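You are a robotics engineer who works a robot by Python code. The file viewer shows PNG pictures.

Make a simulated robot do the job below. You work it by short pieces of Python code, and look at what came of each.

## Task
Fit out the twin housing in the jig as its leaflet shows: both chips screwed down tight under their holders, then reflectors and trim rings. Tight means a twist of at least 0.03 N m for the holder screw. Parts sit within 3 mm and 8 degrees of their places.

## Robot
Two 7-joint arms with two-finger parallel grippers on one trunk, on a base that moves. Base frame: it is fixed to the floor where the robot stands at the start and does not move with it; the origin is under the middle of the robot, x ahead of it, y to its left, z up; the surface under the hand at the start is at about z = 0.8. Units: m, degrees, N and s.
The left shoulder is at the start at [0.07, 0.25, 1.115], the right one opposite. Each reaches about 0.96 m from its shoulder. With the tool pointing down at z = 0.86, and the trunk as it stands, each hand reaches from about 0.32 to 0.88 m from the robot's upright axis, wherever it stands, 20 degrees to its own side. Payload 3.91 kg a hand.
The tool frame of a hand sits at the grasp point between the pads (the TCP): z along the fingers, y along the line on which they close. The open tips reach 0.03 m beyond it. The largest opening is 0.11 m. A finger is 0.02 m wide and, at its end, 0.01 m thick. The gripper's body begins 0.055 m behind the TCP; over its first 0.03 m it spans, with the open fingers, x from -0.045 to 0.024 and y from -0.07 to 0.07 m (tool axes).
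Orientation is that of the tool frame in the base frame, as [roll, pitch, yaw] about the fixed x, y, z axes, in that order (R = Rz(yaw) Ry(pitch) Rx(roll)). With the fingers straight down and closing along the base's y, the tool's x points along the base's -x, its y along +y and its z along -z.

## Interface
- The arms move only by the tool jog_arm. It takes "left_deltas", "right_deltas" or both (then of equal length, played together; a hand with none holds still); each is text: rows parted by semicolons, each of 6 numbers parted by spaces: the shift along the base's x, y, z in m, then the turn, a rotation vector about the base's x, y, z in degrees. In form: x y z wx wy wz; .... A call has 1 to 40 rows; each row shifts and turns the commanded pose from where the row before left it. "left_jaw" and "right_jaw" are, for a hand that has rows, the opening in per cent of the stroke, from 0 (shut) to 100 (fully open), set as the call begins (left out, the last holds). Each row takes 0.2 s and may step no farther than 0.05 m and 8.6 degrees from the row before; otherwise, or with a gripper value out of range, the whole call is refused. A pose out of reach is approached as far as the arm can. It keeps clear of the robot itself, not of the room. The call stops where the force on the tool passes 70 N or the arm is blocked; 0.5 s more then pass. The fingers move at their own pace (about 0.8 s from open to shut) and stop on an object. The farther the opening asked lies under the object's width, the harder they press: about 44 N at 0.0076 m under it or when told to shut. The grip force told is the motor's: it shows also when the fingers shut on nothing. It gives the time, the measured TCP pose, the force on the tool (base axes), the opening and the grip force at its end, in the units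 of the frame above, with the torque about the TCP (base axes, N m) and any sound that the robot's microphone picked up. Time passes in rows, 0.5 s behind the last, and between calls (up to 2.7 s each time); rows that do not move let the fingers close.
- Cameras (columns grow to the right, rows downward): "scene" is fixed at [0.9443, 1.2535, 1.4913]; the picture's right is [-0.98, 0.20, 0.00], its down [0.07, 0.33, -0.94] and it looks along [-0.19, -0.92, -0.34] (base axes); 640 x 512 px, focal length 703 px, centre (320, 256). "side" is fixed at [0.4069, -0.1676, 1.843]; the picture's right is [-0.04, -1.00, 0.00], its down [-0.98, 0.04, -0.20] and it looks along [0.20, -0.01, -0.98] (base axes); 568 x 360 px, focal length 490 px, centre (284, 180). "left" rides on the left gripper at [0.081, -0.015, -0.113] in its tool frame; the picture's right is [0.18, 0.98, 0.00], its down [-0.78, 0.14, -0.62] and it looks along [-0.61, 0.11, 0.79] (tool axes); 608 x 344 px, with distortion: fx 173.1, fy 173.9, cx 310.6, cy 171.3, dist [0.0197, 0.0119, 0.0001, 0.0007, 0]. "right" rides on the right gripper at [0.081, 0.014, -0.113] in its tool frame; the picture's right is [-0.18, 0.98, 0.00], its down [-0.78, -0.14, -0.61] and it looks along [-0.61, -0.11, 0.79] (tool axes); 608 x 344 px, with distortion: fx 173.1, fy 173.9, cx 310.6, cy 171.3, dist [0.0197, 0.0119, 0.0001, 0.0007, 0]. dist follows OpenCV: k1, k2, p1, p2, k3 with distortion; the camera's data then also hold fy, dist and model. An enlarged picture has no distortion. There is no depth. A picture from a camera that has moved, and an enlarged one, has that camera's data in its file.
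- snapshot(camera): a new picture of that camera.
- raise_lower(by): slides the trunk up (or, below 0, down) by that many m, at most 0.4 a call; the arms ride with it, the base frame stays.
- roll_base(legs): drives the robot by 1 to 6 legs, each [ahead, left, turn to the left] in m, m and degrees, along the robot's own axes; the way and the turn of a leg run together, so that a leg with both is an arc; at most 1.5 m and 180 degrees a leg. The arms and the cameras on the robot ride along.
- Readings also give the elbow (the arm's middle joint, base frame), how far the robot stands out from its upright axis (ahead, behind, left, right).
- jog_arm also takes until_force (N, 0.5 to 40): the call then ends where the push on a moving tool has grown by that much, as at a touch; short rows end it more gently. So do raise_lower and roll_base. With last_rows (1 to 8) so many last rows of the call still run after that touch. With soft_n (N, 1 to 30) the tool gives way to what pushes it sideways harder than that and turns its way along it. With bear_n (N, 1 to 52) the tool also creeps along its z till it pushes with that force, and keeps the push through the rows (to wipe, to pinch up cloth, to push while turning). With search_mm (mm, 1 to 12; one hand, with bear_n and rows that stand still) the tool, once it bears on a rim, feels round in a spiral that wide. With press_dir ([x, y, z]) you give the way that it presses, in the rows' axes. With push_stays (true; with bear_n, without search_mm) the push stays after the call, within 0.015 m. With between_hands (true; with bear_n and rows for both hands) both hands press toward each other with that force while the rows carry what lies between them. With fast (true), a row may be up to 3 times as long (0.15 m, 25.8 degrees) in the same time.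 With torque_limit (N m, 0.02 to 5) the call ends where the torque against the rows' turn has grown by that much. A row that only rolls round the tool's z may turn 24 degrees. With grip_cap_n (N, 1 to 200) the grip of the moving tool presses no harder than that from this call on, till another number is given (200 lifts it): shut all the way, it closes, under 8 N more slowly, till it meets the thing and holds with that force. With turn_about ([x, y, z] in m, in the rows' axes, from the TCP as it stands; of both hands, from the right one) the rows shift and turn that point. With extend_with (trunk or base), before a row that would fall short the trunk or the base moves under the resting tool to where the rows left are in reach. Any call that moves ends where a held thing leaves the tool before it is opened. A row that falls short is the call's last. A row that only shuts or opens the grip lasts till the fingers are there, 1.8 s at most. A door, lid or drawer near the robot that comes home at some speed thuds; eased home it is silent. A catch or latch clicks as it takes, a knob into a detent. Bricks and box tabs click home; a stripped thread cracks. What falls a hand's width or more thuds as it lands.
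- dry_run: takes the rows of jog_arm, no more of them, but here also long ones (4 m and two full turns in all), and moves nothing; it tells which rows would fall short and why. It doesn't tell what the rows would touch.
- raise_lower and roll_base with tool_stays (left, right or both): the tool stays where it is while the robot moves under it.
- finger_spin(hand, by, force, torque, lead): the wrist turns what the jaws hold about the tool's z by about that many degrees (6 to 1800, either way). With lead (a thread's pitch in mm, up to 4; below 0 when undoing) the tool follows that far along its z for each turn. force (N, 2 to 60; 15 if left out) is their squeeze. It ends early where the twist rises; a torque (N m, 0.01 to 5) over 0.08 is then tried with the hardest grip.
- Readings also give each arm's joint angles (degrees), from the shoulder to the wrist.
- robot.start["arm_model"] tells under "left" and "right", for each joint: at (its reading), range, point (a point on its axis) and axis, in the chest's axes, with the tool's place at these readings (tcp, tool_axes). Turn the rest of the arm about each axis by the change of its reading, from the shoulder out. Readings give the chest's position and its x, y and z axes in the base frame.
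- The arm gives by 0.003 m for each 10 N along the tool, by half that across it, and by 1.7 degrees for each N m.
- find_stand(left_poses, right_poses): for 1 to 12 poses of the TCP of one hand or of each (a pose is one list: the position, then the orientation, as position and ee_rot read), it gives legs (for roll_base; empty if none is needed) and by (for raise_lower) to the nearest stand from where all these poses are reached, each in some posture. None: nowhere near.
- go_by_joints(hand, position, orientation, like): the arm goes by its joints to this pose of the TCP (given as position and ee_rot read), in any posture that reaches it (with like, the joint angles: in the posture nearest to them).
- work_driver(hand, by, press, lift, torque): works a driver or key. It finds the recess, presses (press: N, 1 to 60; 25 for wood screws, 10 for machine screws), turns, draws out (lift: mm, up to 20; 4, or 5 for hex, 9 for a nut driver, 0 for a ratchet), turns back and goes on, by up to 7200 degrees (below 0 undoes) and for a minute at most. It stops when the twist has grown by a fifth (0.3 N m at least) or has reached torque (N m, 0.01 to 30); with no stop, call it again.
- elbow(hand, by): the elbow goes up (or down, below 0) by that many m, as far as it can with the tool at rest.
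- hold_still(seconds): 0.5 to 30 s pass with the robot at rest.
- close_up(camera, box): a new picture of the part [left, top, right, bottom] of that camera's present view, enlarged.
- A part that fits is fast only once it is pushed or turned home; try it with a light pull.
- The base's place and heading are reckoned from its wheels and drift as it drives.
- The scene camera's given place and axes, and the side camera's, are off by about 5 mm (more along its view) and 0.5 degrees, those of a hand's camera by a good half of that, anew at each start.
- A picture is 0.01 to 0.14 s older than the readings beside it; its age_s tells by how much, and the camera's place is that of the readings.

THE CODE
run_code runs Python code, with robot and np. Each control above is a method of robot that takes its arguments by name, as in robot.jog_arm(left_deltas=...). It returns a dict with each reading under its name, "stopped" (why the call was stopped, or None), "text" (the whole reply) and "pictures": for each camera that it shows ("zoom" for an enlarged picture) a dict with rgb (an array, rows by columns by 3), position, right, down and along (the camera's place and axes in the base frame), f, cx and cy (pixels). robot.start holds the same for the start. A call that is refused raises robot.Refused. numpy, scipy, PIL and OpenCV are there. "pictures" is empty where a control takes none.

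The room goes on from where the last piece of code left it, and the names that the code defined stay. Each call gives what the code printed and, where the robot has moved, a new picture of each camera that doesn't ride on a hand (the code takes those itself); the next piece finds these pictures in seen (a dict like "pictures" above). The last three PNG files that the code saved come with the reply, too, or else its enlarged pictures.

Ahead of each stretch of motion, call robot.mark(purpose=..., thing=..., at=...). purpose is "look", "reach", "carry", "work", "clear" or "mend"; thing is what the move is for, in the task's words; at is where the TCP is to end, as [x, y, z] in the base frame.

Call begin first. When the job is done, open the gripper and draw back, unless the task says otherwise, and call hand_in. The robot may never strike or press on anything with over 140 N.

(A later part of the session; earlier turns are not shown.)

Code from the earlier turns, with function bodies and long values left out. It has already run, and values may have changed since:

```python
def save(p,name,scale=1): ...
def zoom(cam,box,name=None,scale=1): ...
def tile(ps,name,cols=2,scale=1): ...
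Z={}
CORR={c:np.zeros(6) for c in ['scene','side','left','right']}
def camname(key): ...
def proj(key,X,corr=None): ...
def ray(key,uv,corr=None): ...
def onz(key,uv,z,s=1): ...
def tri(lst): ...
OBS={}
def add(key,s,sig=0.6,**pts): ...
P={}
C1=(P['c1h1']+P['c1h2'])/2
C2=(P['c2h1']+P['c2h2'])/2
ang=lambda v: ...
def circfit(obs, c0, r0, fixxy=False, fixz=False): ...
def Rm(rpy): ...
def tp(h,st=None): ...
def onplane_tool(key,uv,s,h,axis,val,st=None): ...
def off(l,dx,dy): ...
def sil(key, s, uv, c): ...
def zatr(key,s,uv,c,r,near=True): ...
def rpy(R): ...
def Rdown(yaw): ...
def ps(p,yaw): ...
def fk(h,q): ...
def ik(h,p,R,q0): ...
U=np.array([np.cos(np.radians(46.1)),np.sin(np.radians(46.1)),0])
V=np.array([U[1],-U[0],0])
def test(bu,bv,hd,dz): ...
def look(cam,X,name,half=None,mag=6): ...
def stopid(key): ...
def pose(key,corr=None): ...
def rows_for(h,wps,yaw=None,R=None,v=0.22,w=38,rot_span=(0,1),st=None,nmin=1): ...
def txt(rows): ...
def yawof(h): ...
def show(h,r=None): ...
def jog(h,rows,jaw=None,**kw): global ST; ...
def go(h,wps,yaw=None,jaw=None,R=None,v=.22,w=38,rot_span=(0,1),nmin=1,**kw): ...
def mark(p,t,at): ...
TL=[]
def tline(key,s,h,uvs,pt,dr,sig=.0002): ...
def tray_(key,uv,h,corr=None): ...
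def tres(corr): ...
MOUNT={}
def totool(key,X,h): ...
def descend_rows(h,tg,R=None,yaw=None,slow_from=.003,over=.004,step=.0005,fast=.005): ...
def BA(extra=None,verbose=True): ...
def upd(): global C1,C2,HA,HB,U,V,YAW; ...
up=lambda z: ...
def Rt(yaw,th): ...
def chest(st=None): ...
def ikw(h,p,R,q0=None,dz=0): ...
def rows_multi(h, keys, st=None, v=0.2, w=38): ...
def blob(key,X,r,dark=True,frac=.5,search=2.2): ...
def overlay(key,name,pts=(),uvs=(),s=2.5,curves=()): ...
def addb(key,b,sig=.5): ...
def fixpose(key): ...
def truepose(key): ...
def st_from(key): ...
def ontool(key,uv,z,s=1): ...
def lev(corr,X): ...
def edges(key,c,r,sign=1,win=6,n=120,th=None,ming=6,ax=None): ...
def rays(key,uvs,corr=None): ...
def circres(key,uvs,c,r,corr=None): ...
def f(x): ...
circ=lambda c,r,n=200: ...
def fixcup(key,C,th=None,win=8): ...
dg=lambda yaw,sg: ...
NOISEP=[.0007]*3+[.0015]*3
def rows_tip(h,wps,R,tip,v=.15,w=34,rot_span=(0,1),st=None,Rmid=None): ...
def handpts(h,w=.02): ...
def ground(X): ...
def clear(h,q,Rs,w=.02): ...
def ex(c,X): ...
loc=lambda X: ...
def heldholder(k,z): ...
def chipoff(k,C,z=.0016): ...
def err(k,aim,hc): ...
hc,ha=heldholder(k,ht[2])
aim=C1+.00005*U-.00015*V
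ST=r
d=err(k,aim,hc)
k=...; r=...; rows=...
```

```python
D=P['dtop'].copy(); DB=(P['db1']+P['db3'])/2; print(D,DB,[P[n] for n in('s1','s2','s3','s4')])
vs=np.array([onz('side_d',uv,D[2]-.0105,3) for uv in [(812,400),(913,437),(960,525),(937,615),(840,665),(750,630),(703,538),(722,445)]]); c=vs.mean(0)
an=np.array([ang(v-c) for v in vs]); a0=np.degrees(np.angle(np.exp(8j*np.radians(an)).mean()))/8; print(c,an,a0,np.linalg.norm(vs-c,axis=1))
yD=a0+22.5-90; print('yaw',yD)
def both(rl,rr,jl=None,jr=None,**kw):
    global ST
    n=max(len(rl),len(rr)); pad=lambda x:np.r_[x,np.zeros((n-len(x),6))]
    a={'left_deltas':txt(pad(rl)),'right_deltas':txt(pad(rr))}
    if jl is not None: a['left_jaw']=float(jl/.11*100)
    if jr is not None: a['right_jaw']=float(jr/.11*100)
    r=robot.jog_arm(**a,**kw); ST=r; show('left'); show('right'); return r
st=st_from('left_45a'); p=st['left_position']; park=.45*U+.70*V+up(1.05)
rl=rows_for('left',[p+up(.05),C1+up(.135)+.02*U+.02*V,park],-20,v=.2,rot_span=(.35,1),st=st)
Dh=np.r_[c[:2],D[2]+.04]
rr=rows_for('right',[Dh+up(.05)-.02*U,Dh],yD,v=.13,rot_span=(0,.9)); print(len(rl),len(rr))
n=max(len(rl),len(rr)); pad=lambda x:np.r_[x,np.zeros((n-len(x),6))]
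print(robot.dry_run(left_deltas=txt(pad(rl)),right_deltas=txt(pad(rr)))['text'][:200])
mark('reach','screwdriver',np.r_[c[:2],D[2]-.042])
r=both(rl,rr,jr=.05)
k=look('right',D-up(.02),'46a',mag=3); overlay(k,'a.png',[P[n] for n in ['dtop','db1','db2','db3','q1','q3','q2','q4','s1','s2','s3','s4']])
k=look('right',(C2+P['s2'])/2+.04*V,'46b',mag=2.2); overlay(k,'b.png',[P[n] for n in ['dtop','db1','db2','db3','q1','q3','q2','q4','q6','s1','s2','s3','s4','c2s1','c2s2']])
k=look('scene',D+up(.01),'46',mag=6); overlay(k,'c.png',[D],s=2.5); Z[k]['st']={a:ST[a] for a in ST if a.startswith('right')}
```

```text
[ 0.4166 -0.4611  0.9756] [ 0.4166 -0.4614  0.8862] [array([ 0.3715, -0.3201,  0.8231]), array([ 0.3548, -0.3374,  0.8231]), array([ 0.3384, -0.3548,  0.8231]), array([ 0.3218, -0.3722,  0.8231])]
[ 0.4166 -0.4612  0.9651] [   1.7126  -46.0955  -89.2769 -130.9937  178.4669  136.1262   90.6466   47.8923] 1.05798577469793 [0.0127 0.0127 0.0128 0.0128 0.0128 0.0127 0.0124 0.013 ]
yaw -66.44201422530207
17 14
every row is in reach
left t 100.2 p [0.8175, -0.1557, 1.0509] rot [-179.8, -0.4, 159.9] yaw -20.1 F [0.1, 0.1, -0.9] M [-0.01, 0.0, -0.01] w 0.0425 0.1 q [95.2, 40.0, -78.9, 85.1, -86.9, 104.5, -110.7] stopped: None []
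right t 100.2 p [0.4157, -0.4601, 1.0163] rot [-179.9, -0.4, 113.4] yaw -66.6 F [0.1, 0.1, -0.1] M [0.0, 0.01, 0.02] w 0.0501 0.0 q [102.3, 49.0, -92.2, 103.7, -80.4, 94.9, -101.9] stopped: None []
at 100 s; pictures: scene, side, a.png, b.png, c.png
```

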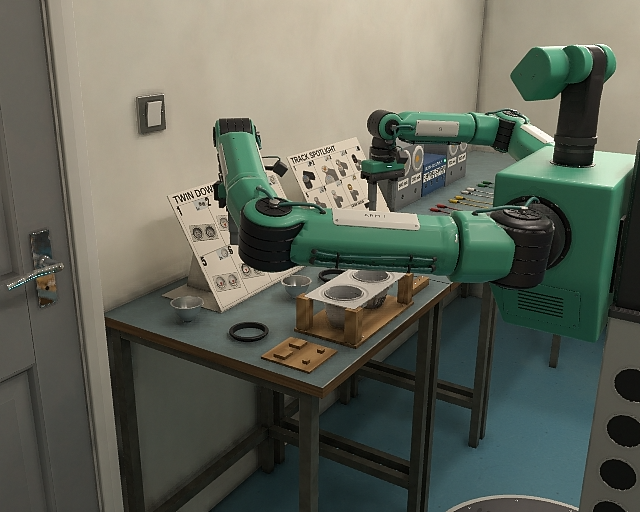

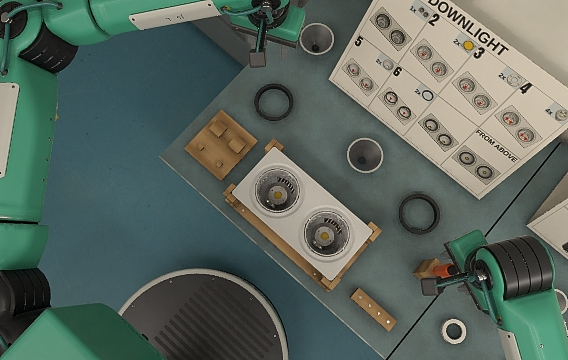

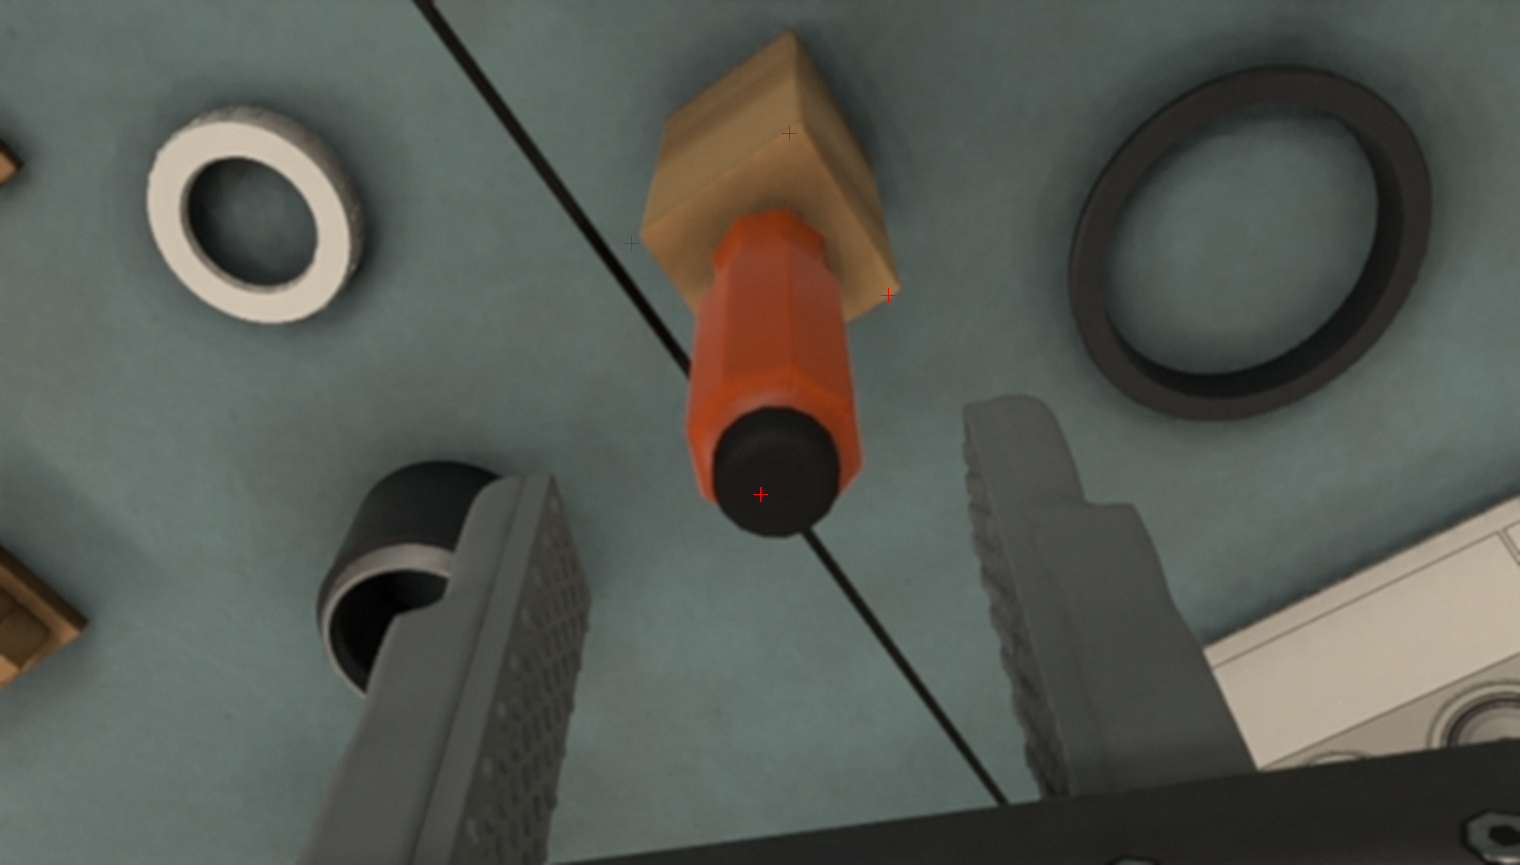

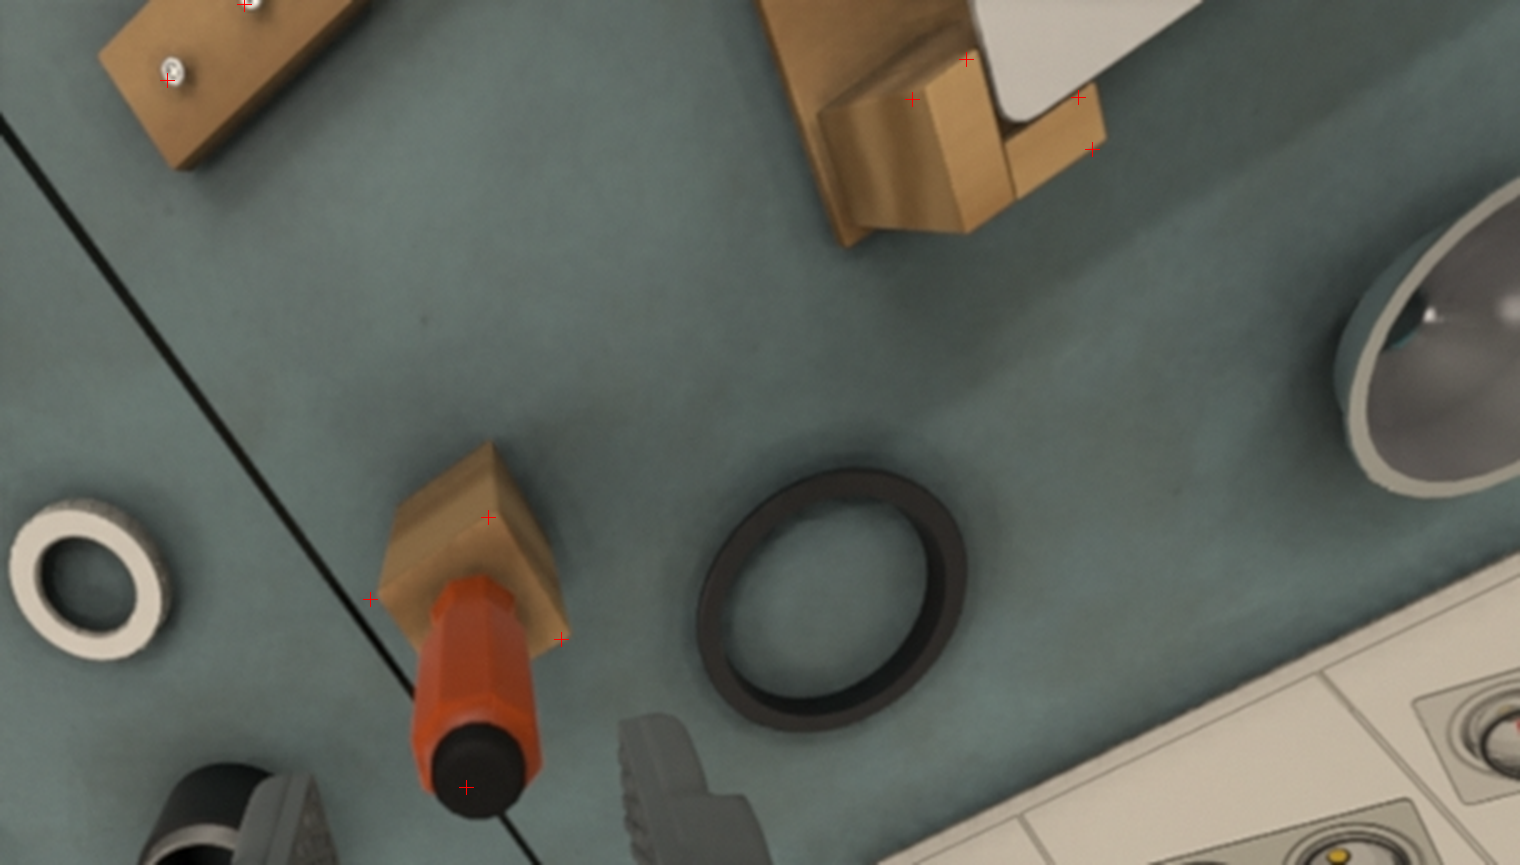

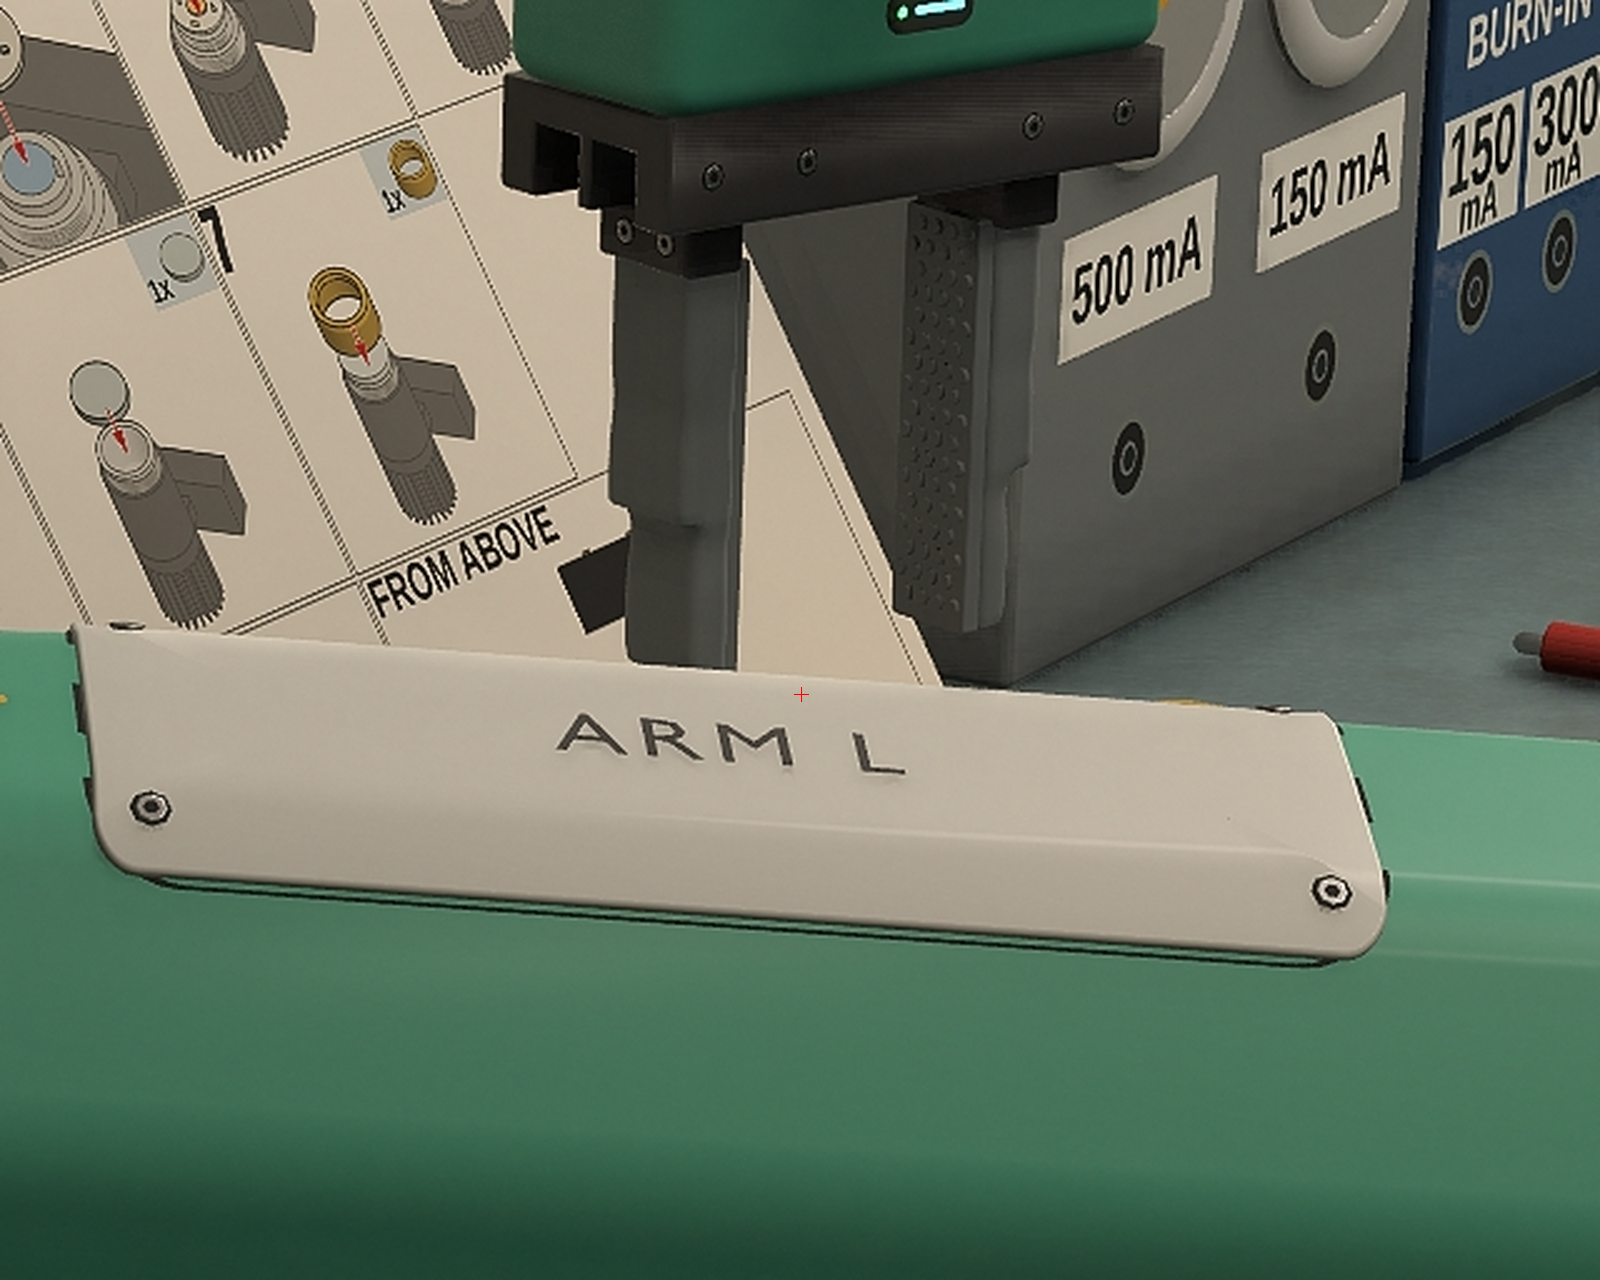

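```python
print({k:P[k].round(4).tolist() for k in P})
print([ (k,n) for (k,n) in OBS if k.startswith('right')])
print(CORR['right'],CORR['left'],NOISEP)
save(Z['right_46a'],'a.png',2.5); save(Z['right_46b'],'b.png',2.5)
s=robot.snapshot(camera='right'); save(s['pictures']['right'],'c.png',2)
```

```text
{'hA1': [0.7537, -0.0251, 0.8171], 'hA2': [0.7305, -0.0456, 0.8171], 'hB1': [0.7132, -0.0638, 0.8171], 'hB2': [0.6938, -0.088, 0.8171], 'k1a': [0.7117, 0.0034, 0.8145], 'k1b': [0.69, 0.0044, 0.8145], 'k2a': [0.6807, -0.0204, 0.8064], 'k2b': [0.659, -0.0229, 0.8064], 'tL': [0.7011, 0.0401, 0.8048], 'tR': [0.7123, -0.1211, 0.8048], 'pa': [0.6703, -0.0363, 0.8131], 'pb': [0.6626, -0.0448, 0.8131], 'pc': [0.6541, -0.0369, 0.813], 'pd': [0.6619, -0.0285, 0.8131], 'k1': [0.7008, 0.0038, 0.8147], 'k2': [0.6697, -0.0218, 0.8067], 'tT': [0.7877, -0.0419, 0.8047], 'tB': [0.626, -0.0389, 0.8046], 'tc': [0.6863, 0.0965, 0.7988], 'c2h1': [0.5074, -0.2425, 0.8262], 'c2s1': [0.4846, -0.2329, 0.8329], 'c2s2': [0.4752, -0.2427, 0.8331], 'c1h2': [0.5749, -0.1715, 0.8262], 'c1h1': [0.5963, -0.1491, 0.8262], 'q1': [0.5173, -0.3417, 0.8829], 'q3': [0.4784, -0.3429, 0.8826], 'q5': [0.5842, -0.0523, 0.8828], 'c2h2': [0.4861, -0.265, 0.8261], 'q6': [0.3885, -0.2571, 0.8817], 'db1': [0.4417, -0.4608, 0.886], 'db2': [0.4159, -0.4363, 0.8858], 'db3': [0.3916, -0.4619, 0.8864], 'dtop': [0.4166, -0.4611, 0.9756], 's4': [0.3218, -0.3722, 0.8231], 's3': [0.3384, -0.3548, 0.8231], 's2': [0.3548, -0.3374, 0.8231], 's1': [0.3715, -0.3201, 0.8231], 'l1': [0.8503, -0.284, 0.8044], 'l2': [0.5643, -0.5914, 0.8036], 'l3': [0.6121, -0.5853, 0.8592], 'l4': [0.6425, -0.5518, 0.8599], 'l5': [0.6888, -0.4622, 0.8701], 'f1': [0.6449, -0.0524, 0.8066], 'f2': [0.6356, -0.0364, 0.8068], 'f3': [0.6498, -0.028, 0.8149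], 'f4': [0.6594, -0.0442, 0.8151], 'q2': [0.5104, -0.3351, 0.8812], 'q4': [0.4849, -0.3355, 0.8842], 'rc': [0.6926, 0.0032, 0.8131], 'rd': [0.7005, 0.0118, 0.8133], 'ra': [0.7089, 0.0039, 0.8131], 'rb': [0.701, -0.0042, 0.8132], 'k3a': [0.7106, -0.0207, 0.8063], 'k3b': [0.7102, 0.0011, 0.8063]}
[('right_h', 'k2'), ('right_h', 'k1'), ('right_h', 'tL'), ('right_h', 'c2h1'), ('right_h', 'c2s1'), ('right_h', 'c2s2'), ('right_h', 'tc'), ('right_h', 'q1'), ('right_h', 'q3'), ('right_h', 'q5'), ('right_h', 'q6'), ('right_h', 'c1h1'), ('right_d', 'db1'), ('right_d', 'db2'), ('right_d', 'db3'), ('right_d', 'dtop'), ('right_1c', 's1'), ('right_1c', 's2'), ('right_1c', 's3'), ('right_1c', 's4'), ('right_1c', 'q1'), ('right_1c', 'q3'), ('right_1c', 'q6'), ('right_d', 'l2')]
[-0.      0.0007 -0.0061  0.0078 -0.0006 -0.0013] [-0.002   0.0014 -0.0011 -0.0012 -0.0037 -0.0035] [0.0007, 0.0007, 0.0007, 0.0015, 0.0015, 0.0015]
at 100 s; pictures: a.png, b.png, c.png
```

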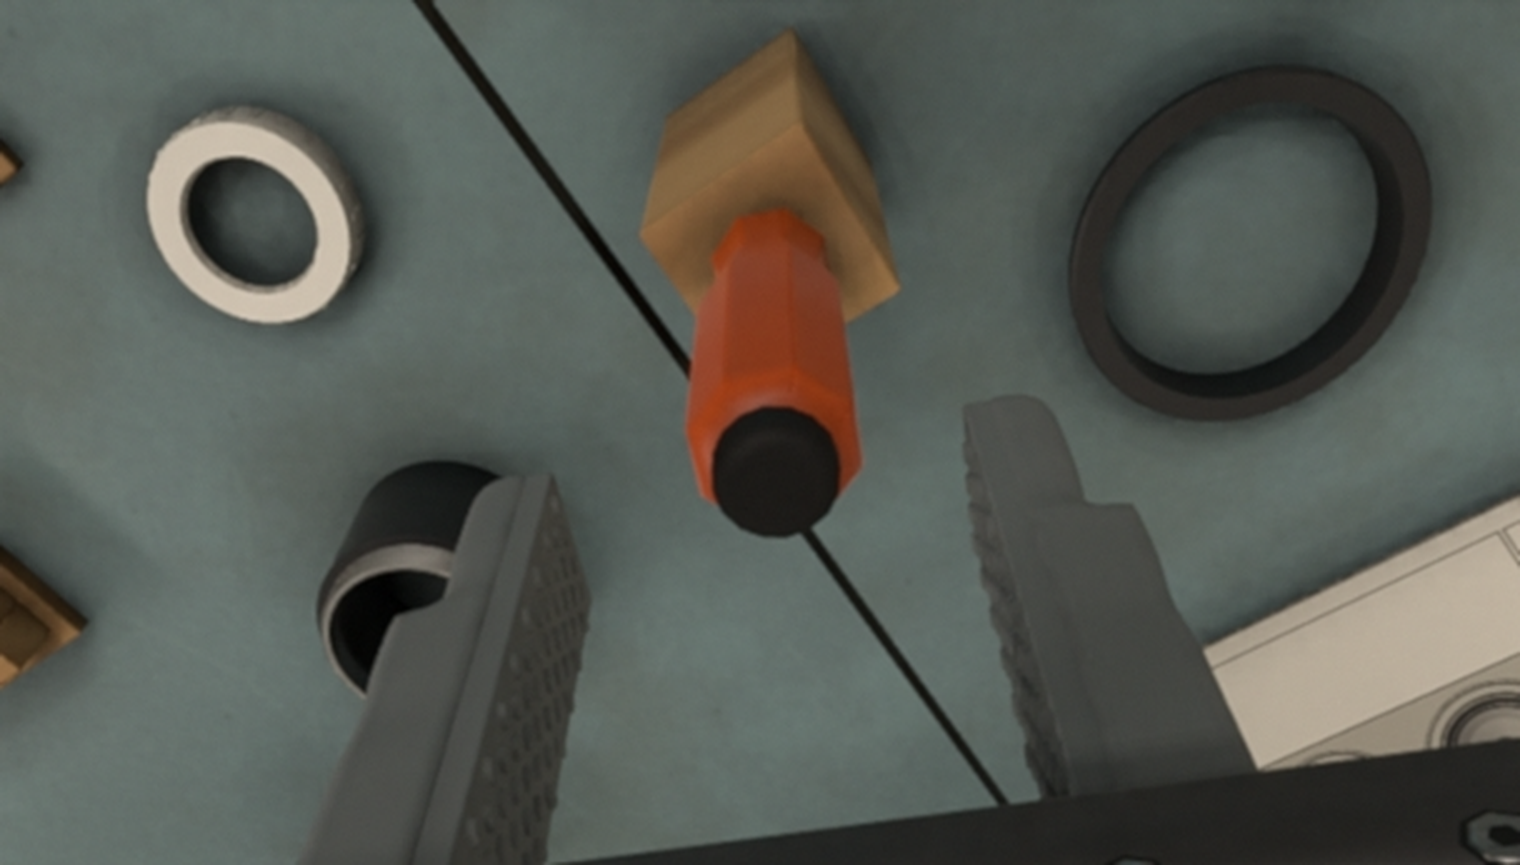

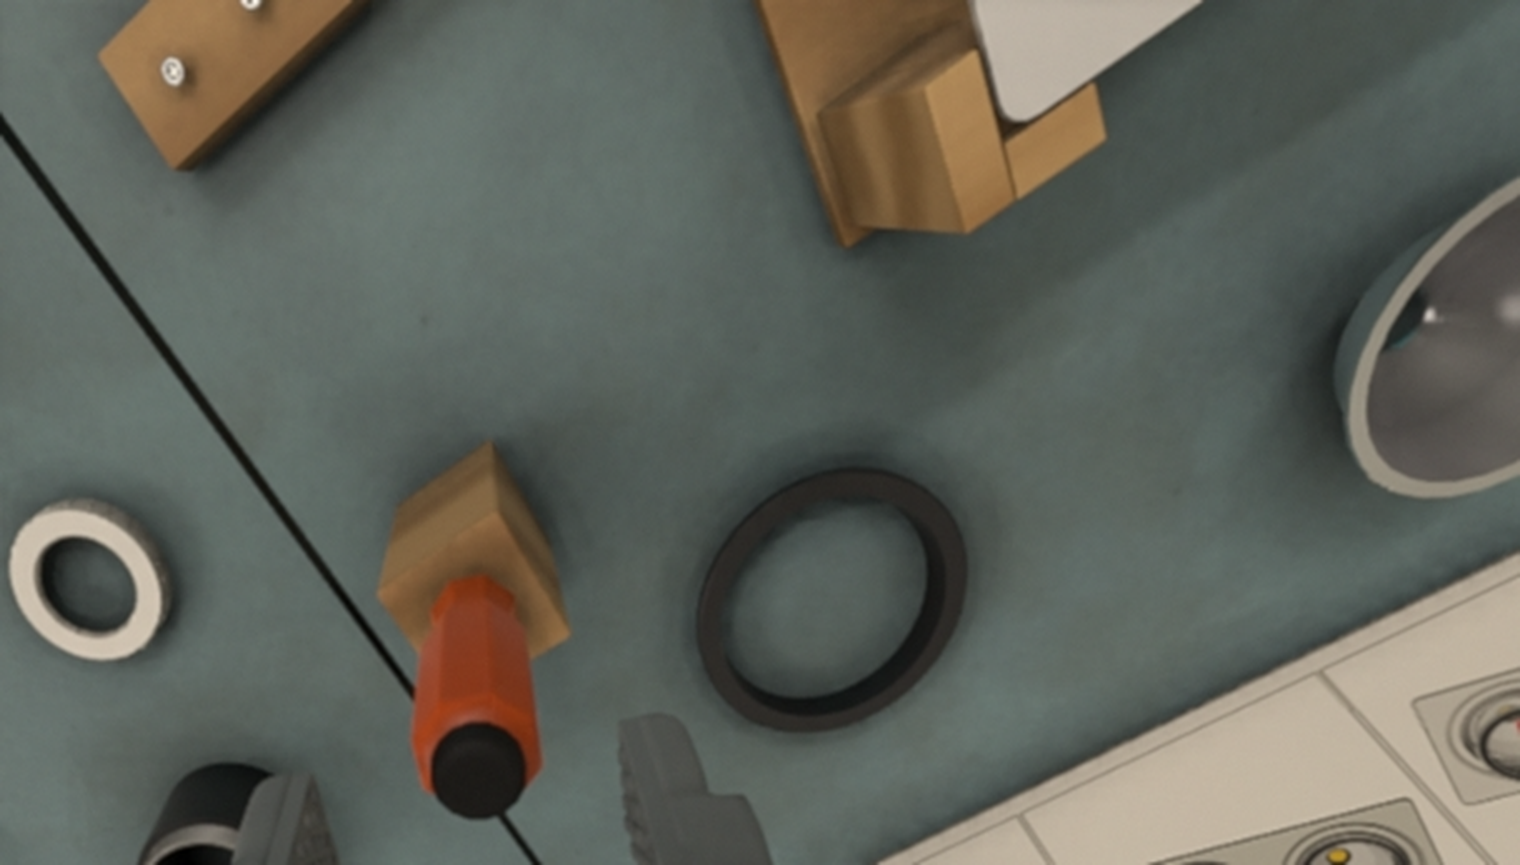

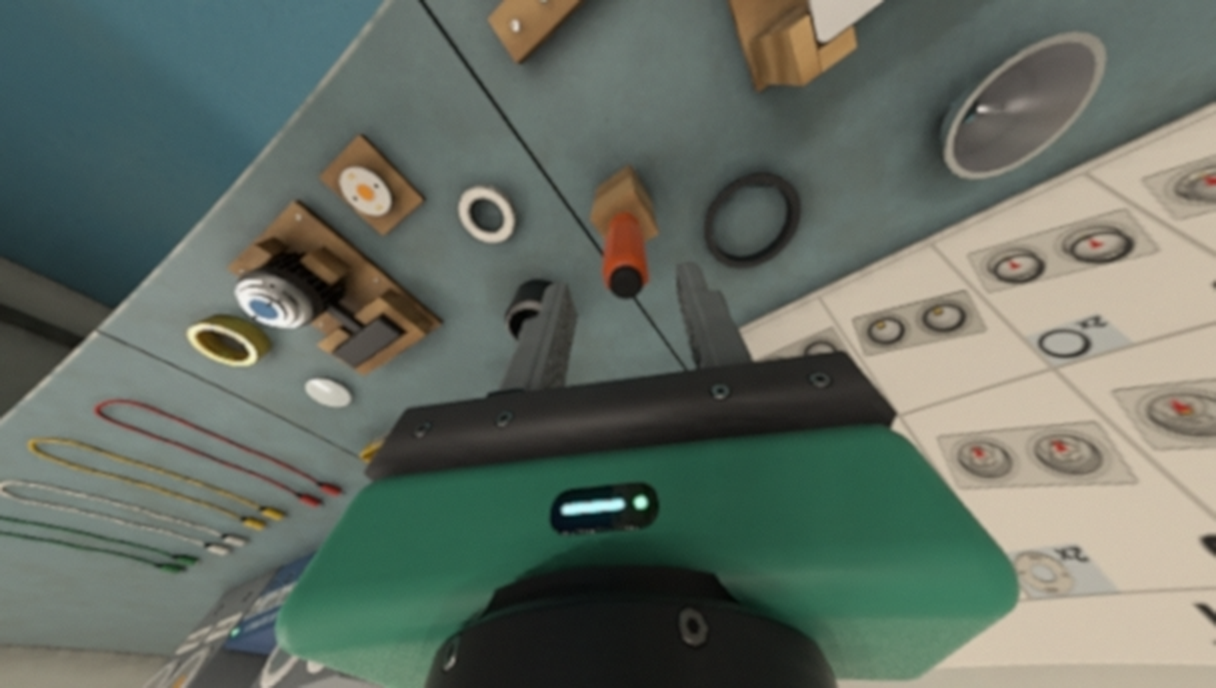

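```python
for t in TL: print(t)
print(MOUNT['right'])
# what does the left camera say for the finger edges -> compare
for uv in [(553,478),(463,864),(964,408),(1065,790)]:
    t,d=tray_('right_46a',np.array(uv)/2.5,'right')
    for y in (-.02505,.02505):
        k=(y-t[1])/d[1]
        if k>0: print(uv,((t+k*d)*1000).round(2))
```

```text
('left_2a', array([237.6, 176. ]), 'left', array([ 0.01  , -0.0152,  0.    ]), array([0., 0., 1.]), 0.0002)
('left_2a', array([224., 288.]), 'left', array([ 0.01  , -0.0152,  0.    ]), array([0., 0., 1.]), 0.0002)
('left_2a', array([218.4, 344. ]), 'left', array([ 0.01  , -0.0152,  0.    ]), array([0., 0., 1.]), 0.0002)
('left_2a', array([408., 200.]), 'left', array([0.01  , 0.0152, 0.    ]), array([0., 0., 1.]), 0.0002)
('left_2a', array([440., 344.]), 'left', array([0.01  , 0.0152, 0.    ]), array([0., 0., 1.]), 0.0002)
('left_2a', array([228. , 167.2]), 'left', array([0.0097, 0.    , 0.0297]), array([0., 1., 0.]), 0.0002)
('left_2a', array([418. , 199.2]), 'left', array([0.0097, 0.    , 0.0297]), array([0., 1., 0.]), 0.0002)
('left_f', array([404. ,  67.2]), 'left', array([ 0.01  , -0.0553,  0.    ]), array([0., 0., 1.]), 0.0002)
('left_f', array([272., 274.]), 'left', array([ 0.01  , -0.0553,  0.    ]), array([0., 0., 1.]), 0.0002)
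('left_f', array([406.4,  80. ]), 'left', array([ 0.    , -0.0553,  0.03  ]), array([1., 0., 0.]), 0.0002)
('left_f', array([407.6, 132. ]), 'left', array([ 0.    , -0.0553,  0.03  ]), array([1., 0., 0.]), 0.0002)
('scene_2', array([253.2, 112. ]), 'left', array([-0.01  , -0.0152,  0.    ]), array([0., 0., 1.]), 0.0003)
('scene_2', array([252.4, 294. ]), 'left', array([-0.01  , -0.0152,  0.    ]), array([0., 0., 1.]), 0.0003)
('scene_2', array([280.4, 114. ]), 'left', array([ 0.01  , -0.0152,  0.    ]), array([0., 0., 1.]), 0.0003)
('scene_2', array([277.6, 276. ]), 'left', array([ 0.01  , -0.0152,  0.    ]), array([0., 0., 1.]), 0.0003)
('scene_2', array([256. , 297.2]), 'left', array([ 0.    , -0.0152,  0.03  ]), array([1., 0., 0.]), 0.0003)
('scene_2', array([275.2, 283.2]), 'left', array([ 0.    , -0.0152,  0.03  ]), array([1., 0., 0.]), 0.0003)
('scene_2', array([338., 160.]), 'left', array([-0.01  ,  0.0152,  0.    ]), array([0., 0., 1.]), 0.0003)
('scene_2', array([335.2, 318. ]), 'left', array([-0.01  ,  0.0152,  0.    ]), array([0., 0., 1.]), 0.0003)
('scene_2', array([340. , 322.4]), 'left', array([-0.0097,  0.    ,  0.0297]), array([0., 1., 0.]), 0.0003)
(array([[-0.1797, -0.7754, -0.6054],
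       [ 0.9837, -0.1422, -0.1098],
       [-0.0009, -0.6153,  0.7883]]), array([ 0.0806,  0.0148, -0.1124]))
(553, 478) [  9.33 -25.05  33.99]
(463, 864) [  7.43 -25.05 -34.39]
(964, 408) [26.53 25.05 -0.68]
(1065, 790) [ 23.28  25.05 -52.3 ]
at 100 s; pictures: none, as the robot has not moved
```

```python
ST_h=ST
Z['right_46c']=zoom('right',[250,120,390,199]); Z['right_46c']['st']={a:ST[a] for a in ST if a.startswith('right')}
im=Z['right_46c']['rgb'].astype(float); im=np.clip((im-30)*2.2,0,255).astype(np.uint8)
save(im,'a.png',2.5)
im=Z['left_2a']['rgb'].astype(float); im=np.clip((im-30)*2.0,0,255).astype(np.uint8); save(im,'b.png',2.5)
save(Z['scene_46'],'c.png',2)
```

```text
at 100 s; pictures: a.png, b.png, c.png
```

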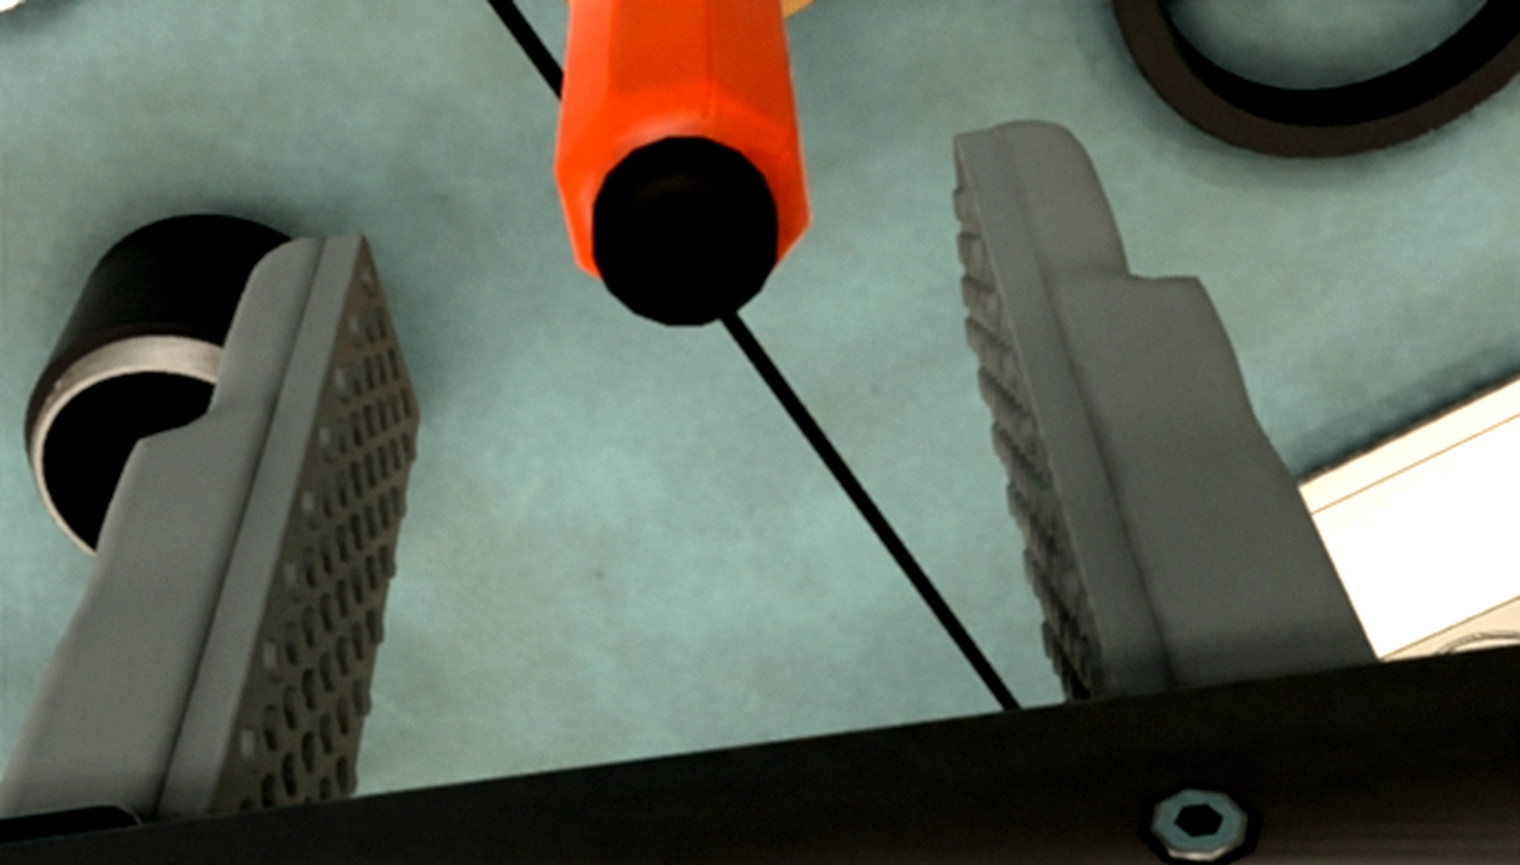

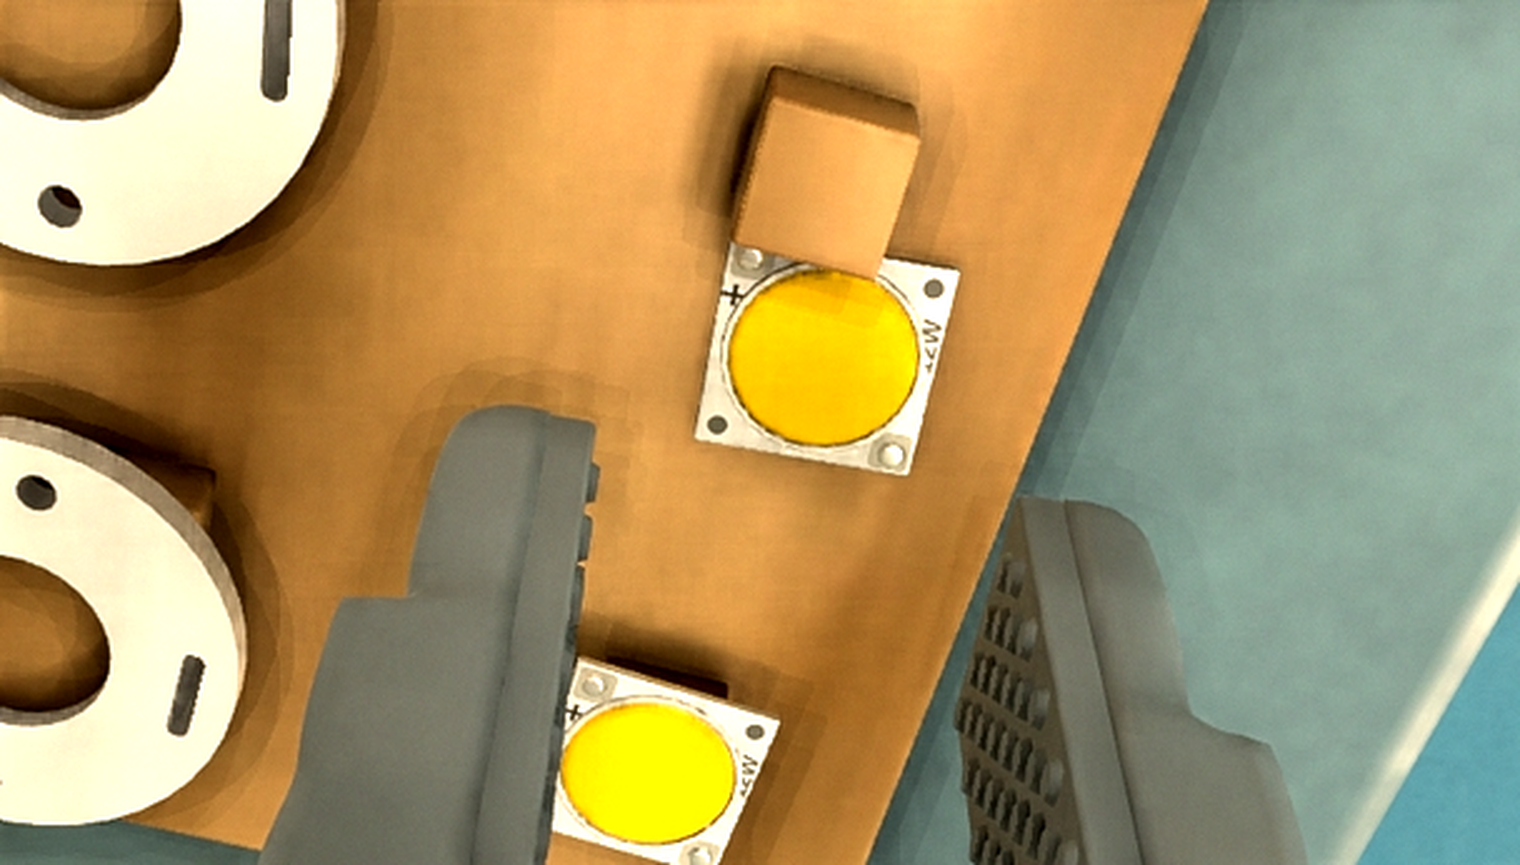

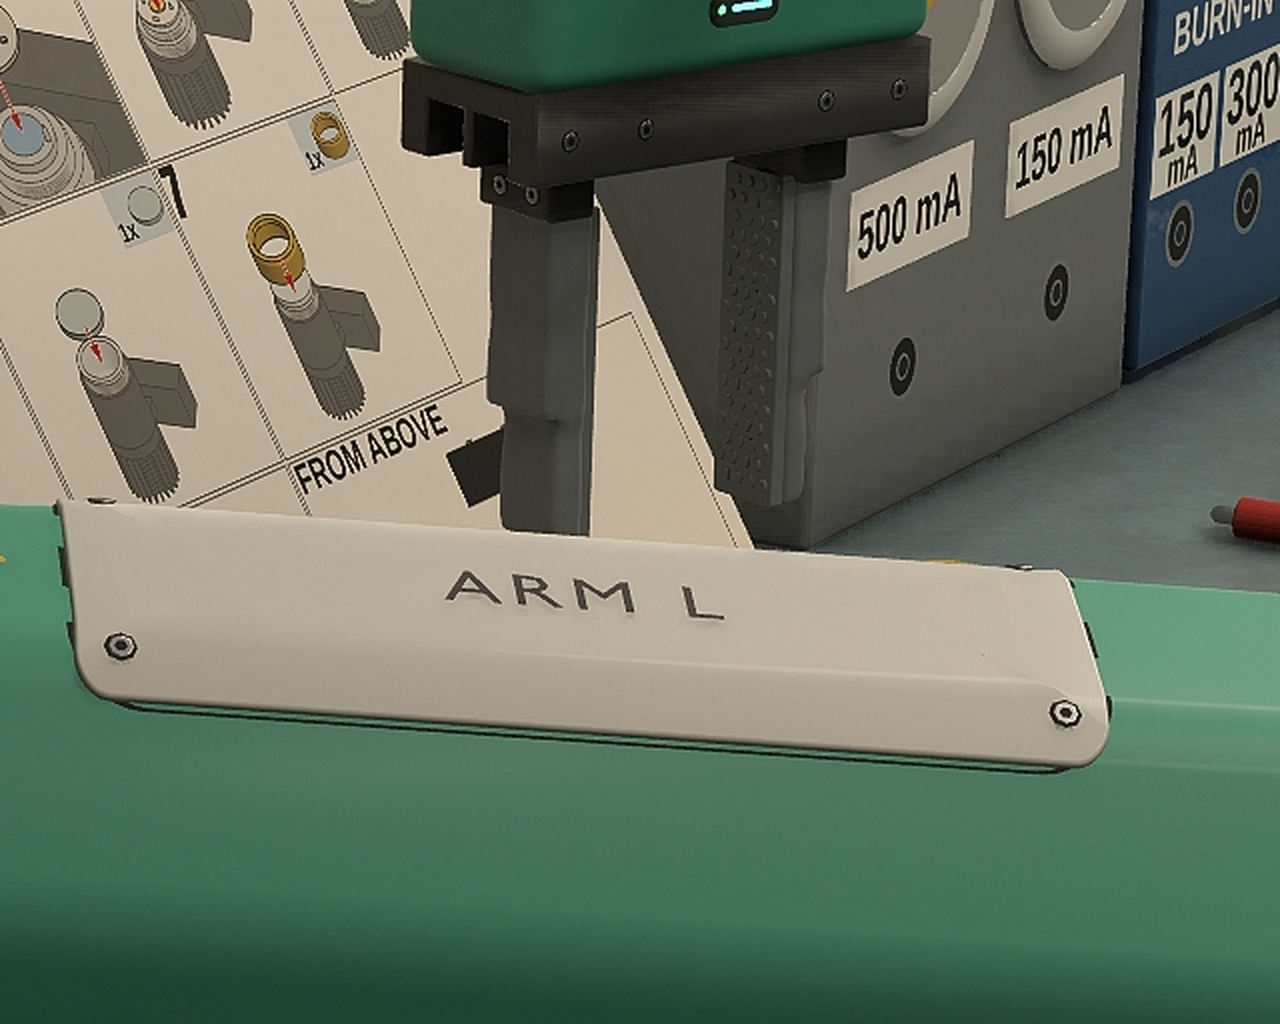

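```python
add('right_46a',2.5,db2=(800,124),db3=(641,233),db1=(900,289))
add('right_46a',2.5,1.5,dtop=(776,478))
add('right_46b',2.5,s4=(173,72),q3=(924,89),q4=(977,49),q2=(1094,83),q1=(1106,140),db2=(496,510),db3=(378,593),db1=(570,634))
w=.02505
tline('right_46c',2.5,'right',[(362,238),(288,520),(213,810)],(.01,-w,0),(0,0,1))
tline('right_46c',2.5,'right',[(956,142),(1105,695)],(.01,w,0),(0,0,1))
tline('right_46c',2.5,'right',[(342,236),(975,132)],(.0097,0,.0297),(0,1,0))
tline('right_46c',2.5,'right',[(380,285),(418,410)],(0,-w,.03),(1,0,0))
CORR0={k:v.copy() for k,v in CORR.items()}; P0={k:v.copy() for k,v in P.items()}
s=BA(ex); 
print((tres(CORR)).round(1))
print({k:((P[k]-P0[k])*1000).round(1).tolist() for k in P if np.abs(P[k]-P0[k]).max()>.0003})
```

```text
scene [ 4.74  2.02 12.59] [ 0.287  0.424 -0.441]
side [ 2.08 -0.16  3.55] [-0.083 -0.026  0.065]
left [-2.11  1.53 -1.2 ] [-0.026 -0.137 -0.253]
right [-1.59  3.36 -3.49] [ 0.694  0.141 -0.087]
E [3.7  2.62 0.21] [-0.047  0.013  0.344]
left [-0. -0.  0.] [ 0.  0. -0.]
left [-0.  0.  0.] [-0. -0.  0.]
right [-0.35 -0.21 -0.39] [ 0.037 -0.009 -0.01 ]
left_5b rms 0.65 [('tR', array([ 0.2, -1.6]))]
left_21a rms 0.37 [('hA2', array([1.3, 0.1]))]
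[-2.2 -0.7  0.6  2.7  5.7 -0.9 -0.8  0.1  1.  -0.8 -1.   1.9  0.3  1.7  2.3 -0.6  1.4 -2.5 -2.8  1.8 -0.  -0.   0.2  3.6 -0.2 -0.4 -0.  -0.7 -0.8]
{'tc': [-0.3, 0.0, 0.4], 'c2h1': [0.3, 0.0, 0.2], 'c2s1': [0.3, -0.0, 0.2], 'c2s2': [0.3, -0.0, 0.2], 'q1': [0.5, -0.1, -0.0], 'q3': [0.5, -0.1, -0.1], 'c2h2': [0.4, 0.0, 0.2], 'q6': [0.5, -0.3, 0.4], 'db1': [0.7, -0.1, 0.1], 'db2': [0.6, -0.1, 0.0], 'db3': [0.7, 0.1, 0.1], 'dtop': [0.7, 0.0, -0.0], 's4': [0.5, -0.2, 0.1], 's3': [0.5, -0.2, 0.1], 's2': [0.5, -0.2, 0.1], 's1': [0.5, -0.1, 0.1], 'l1': [0.1, 0.4, 0.1], 'l2': [0.6, 0.5, 0.1], 'l3': [0.6, 0.3, 0.1], 'l4': [0.5, 0.3, 0.1], 'q2': [0.2, 0.3, 1.2], 'q4': [0.6, -0.1, -1.0], 'k3a': [-0.2, 0.1, 0.5]}
at 100 s; pictures: none, as the robot has not moved
```

```python
upd()
D=P['dtop'].copy(); SC=(P['db1']+P['db3'])/2
print(D,SC)
for k in ['right_46a']:
    print(totool(k,D,'right')*1000, totool(k,SC,'right')*1000, truepose(k)[0], rpy(truepose(k)[1]), tp('right')[0], ST['right_ee_rot'])
th=np.radians(-66.44+22.5+45*np.arange(9))
oc=lambda z,r:np.array([D[0],D[1],z])+r*np.c_[np.cos(th),np.sin(th),0*th]
def poly(p,n=12): return np.concatenate([np.linspace(p[i],p[i+1],n) for i in range(len(p)-1)])
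overlay('right_46a','a.png',[D,SC],curves=[poly(oc(.965,.0127)),poly(oc(.917,.0127)),circ(D-up(.002),.008,60)])
```

```text
C1 [ 0.5858 -0.1602  0.8264] C2 [ 0.4971 -0.2538  0.8263] yaw 46.50565893149029
[ 0.4173 -0.4611  0.9756] [ 0.4173 -0.4613  0.8863]
[-2.7014  1.0915 41.6843] [ -3.3922   1.2596 130.9556] [ 0.4153 -0.4592  1.0173] [-179.8747   -0.2562  113.4015] [ 0.4157 -0.4601  1.0163] [-179.9, -0.4, 113.4]
at 100 s; pictures: a.png
```

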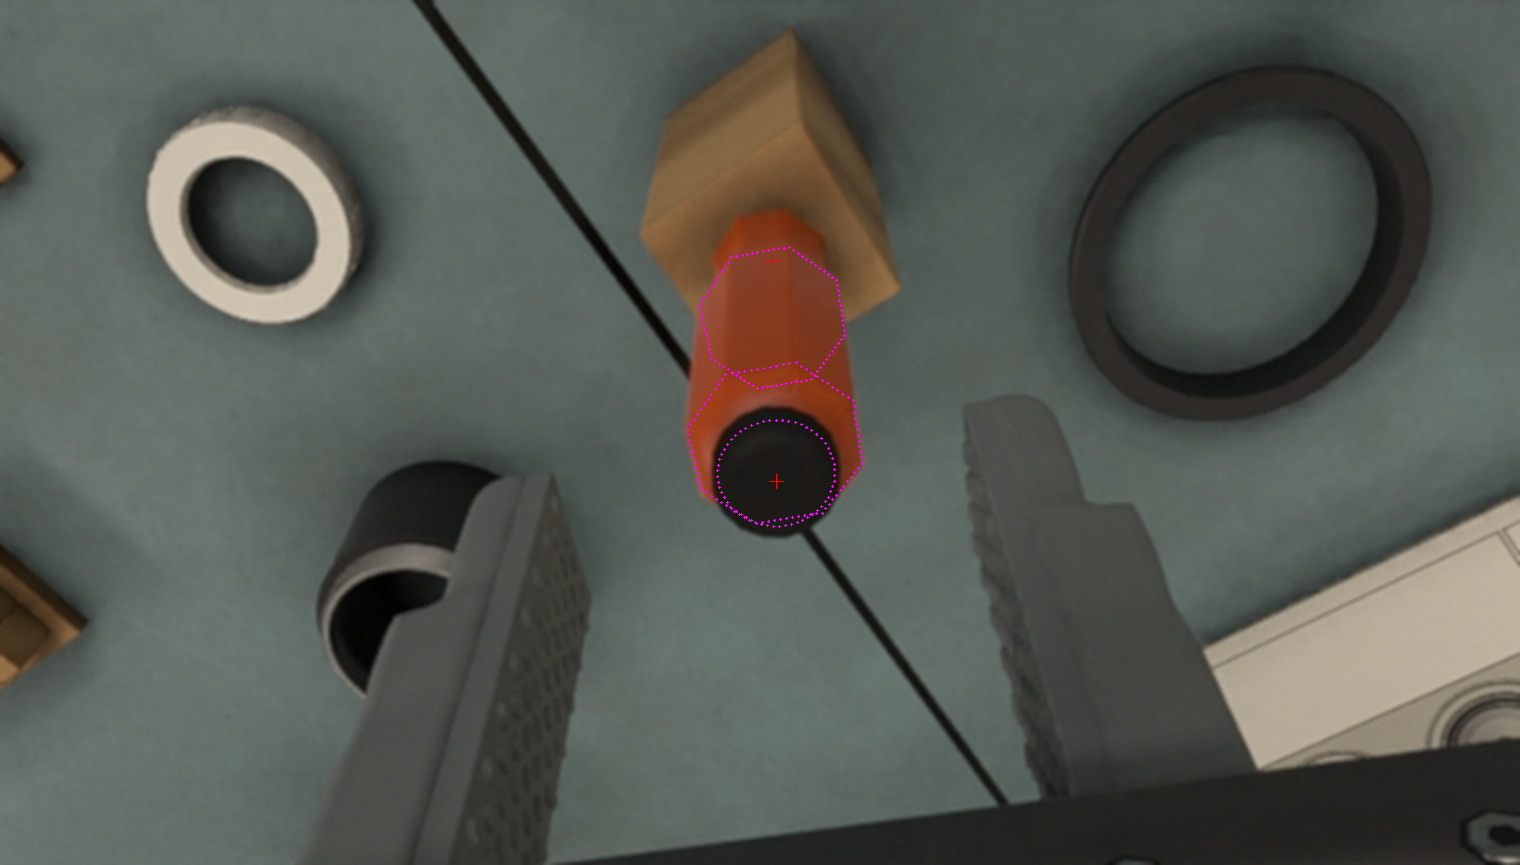

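```python
G=np.array([0.4173,-0.4612,0.9345])
mark('reach','screwdriver',G)
rows=rows_for('right',[G+up(.035),G],yaw=-66.44,st=st_from('right_46a'),v=.15)
r=jog('right',rows,jaw=.038,grip_cap_n=200)
k=look('right',G+up(-.03),'47a',mag=3)
overlay(k,'a.png',[P['db1'],P['db2'],P['db3']],curves=[poly(oc(.965,.0127)),poly(oc(.917,.0127))])
```

```text
right t 101.6 p [0.4171, -0.463, 0.9337] rot [180.0, 0.4, 113.4] yaw -66.6 F [-0.3, -0.1, -0.2] M [-0.01, -0.01, 0.04] w 0.0379 0.1 q [94.2, 49.6, -95.1, 105.1, -88.3, 87.3, -101.5] stopped: None []
at 102 s; pictures: scene, side, a.png
```

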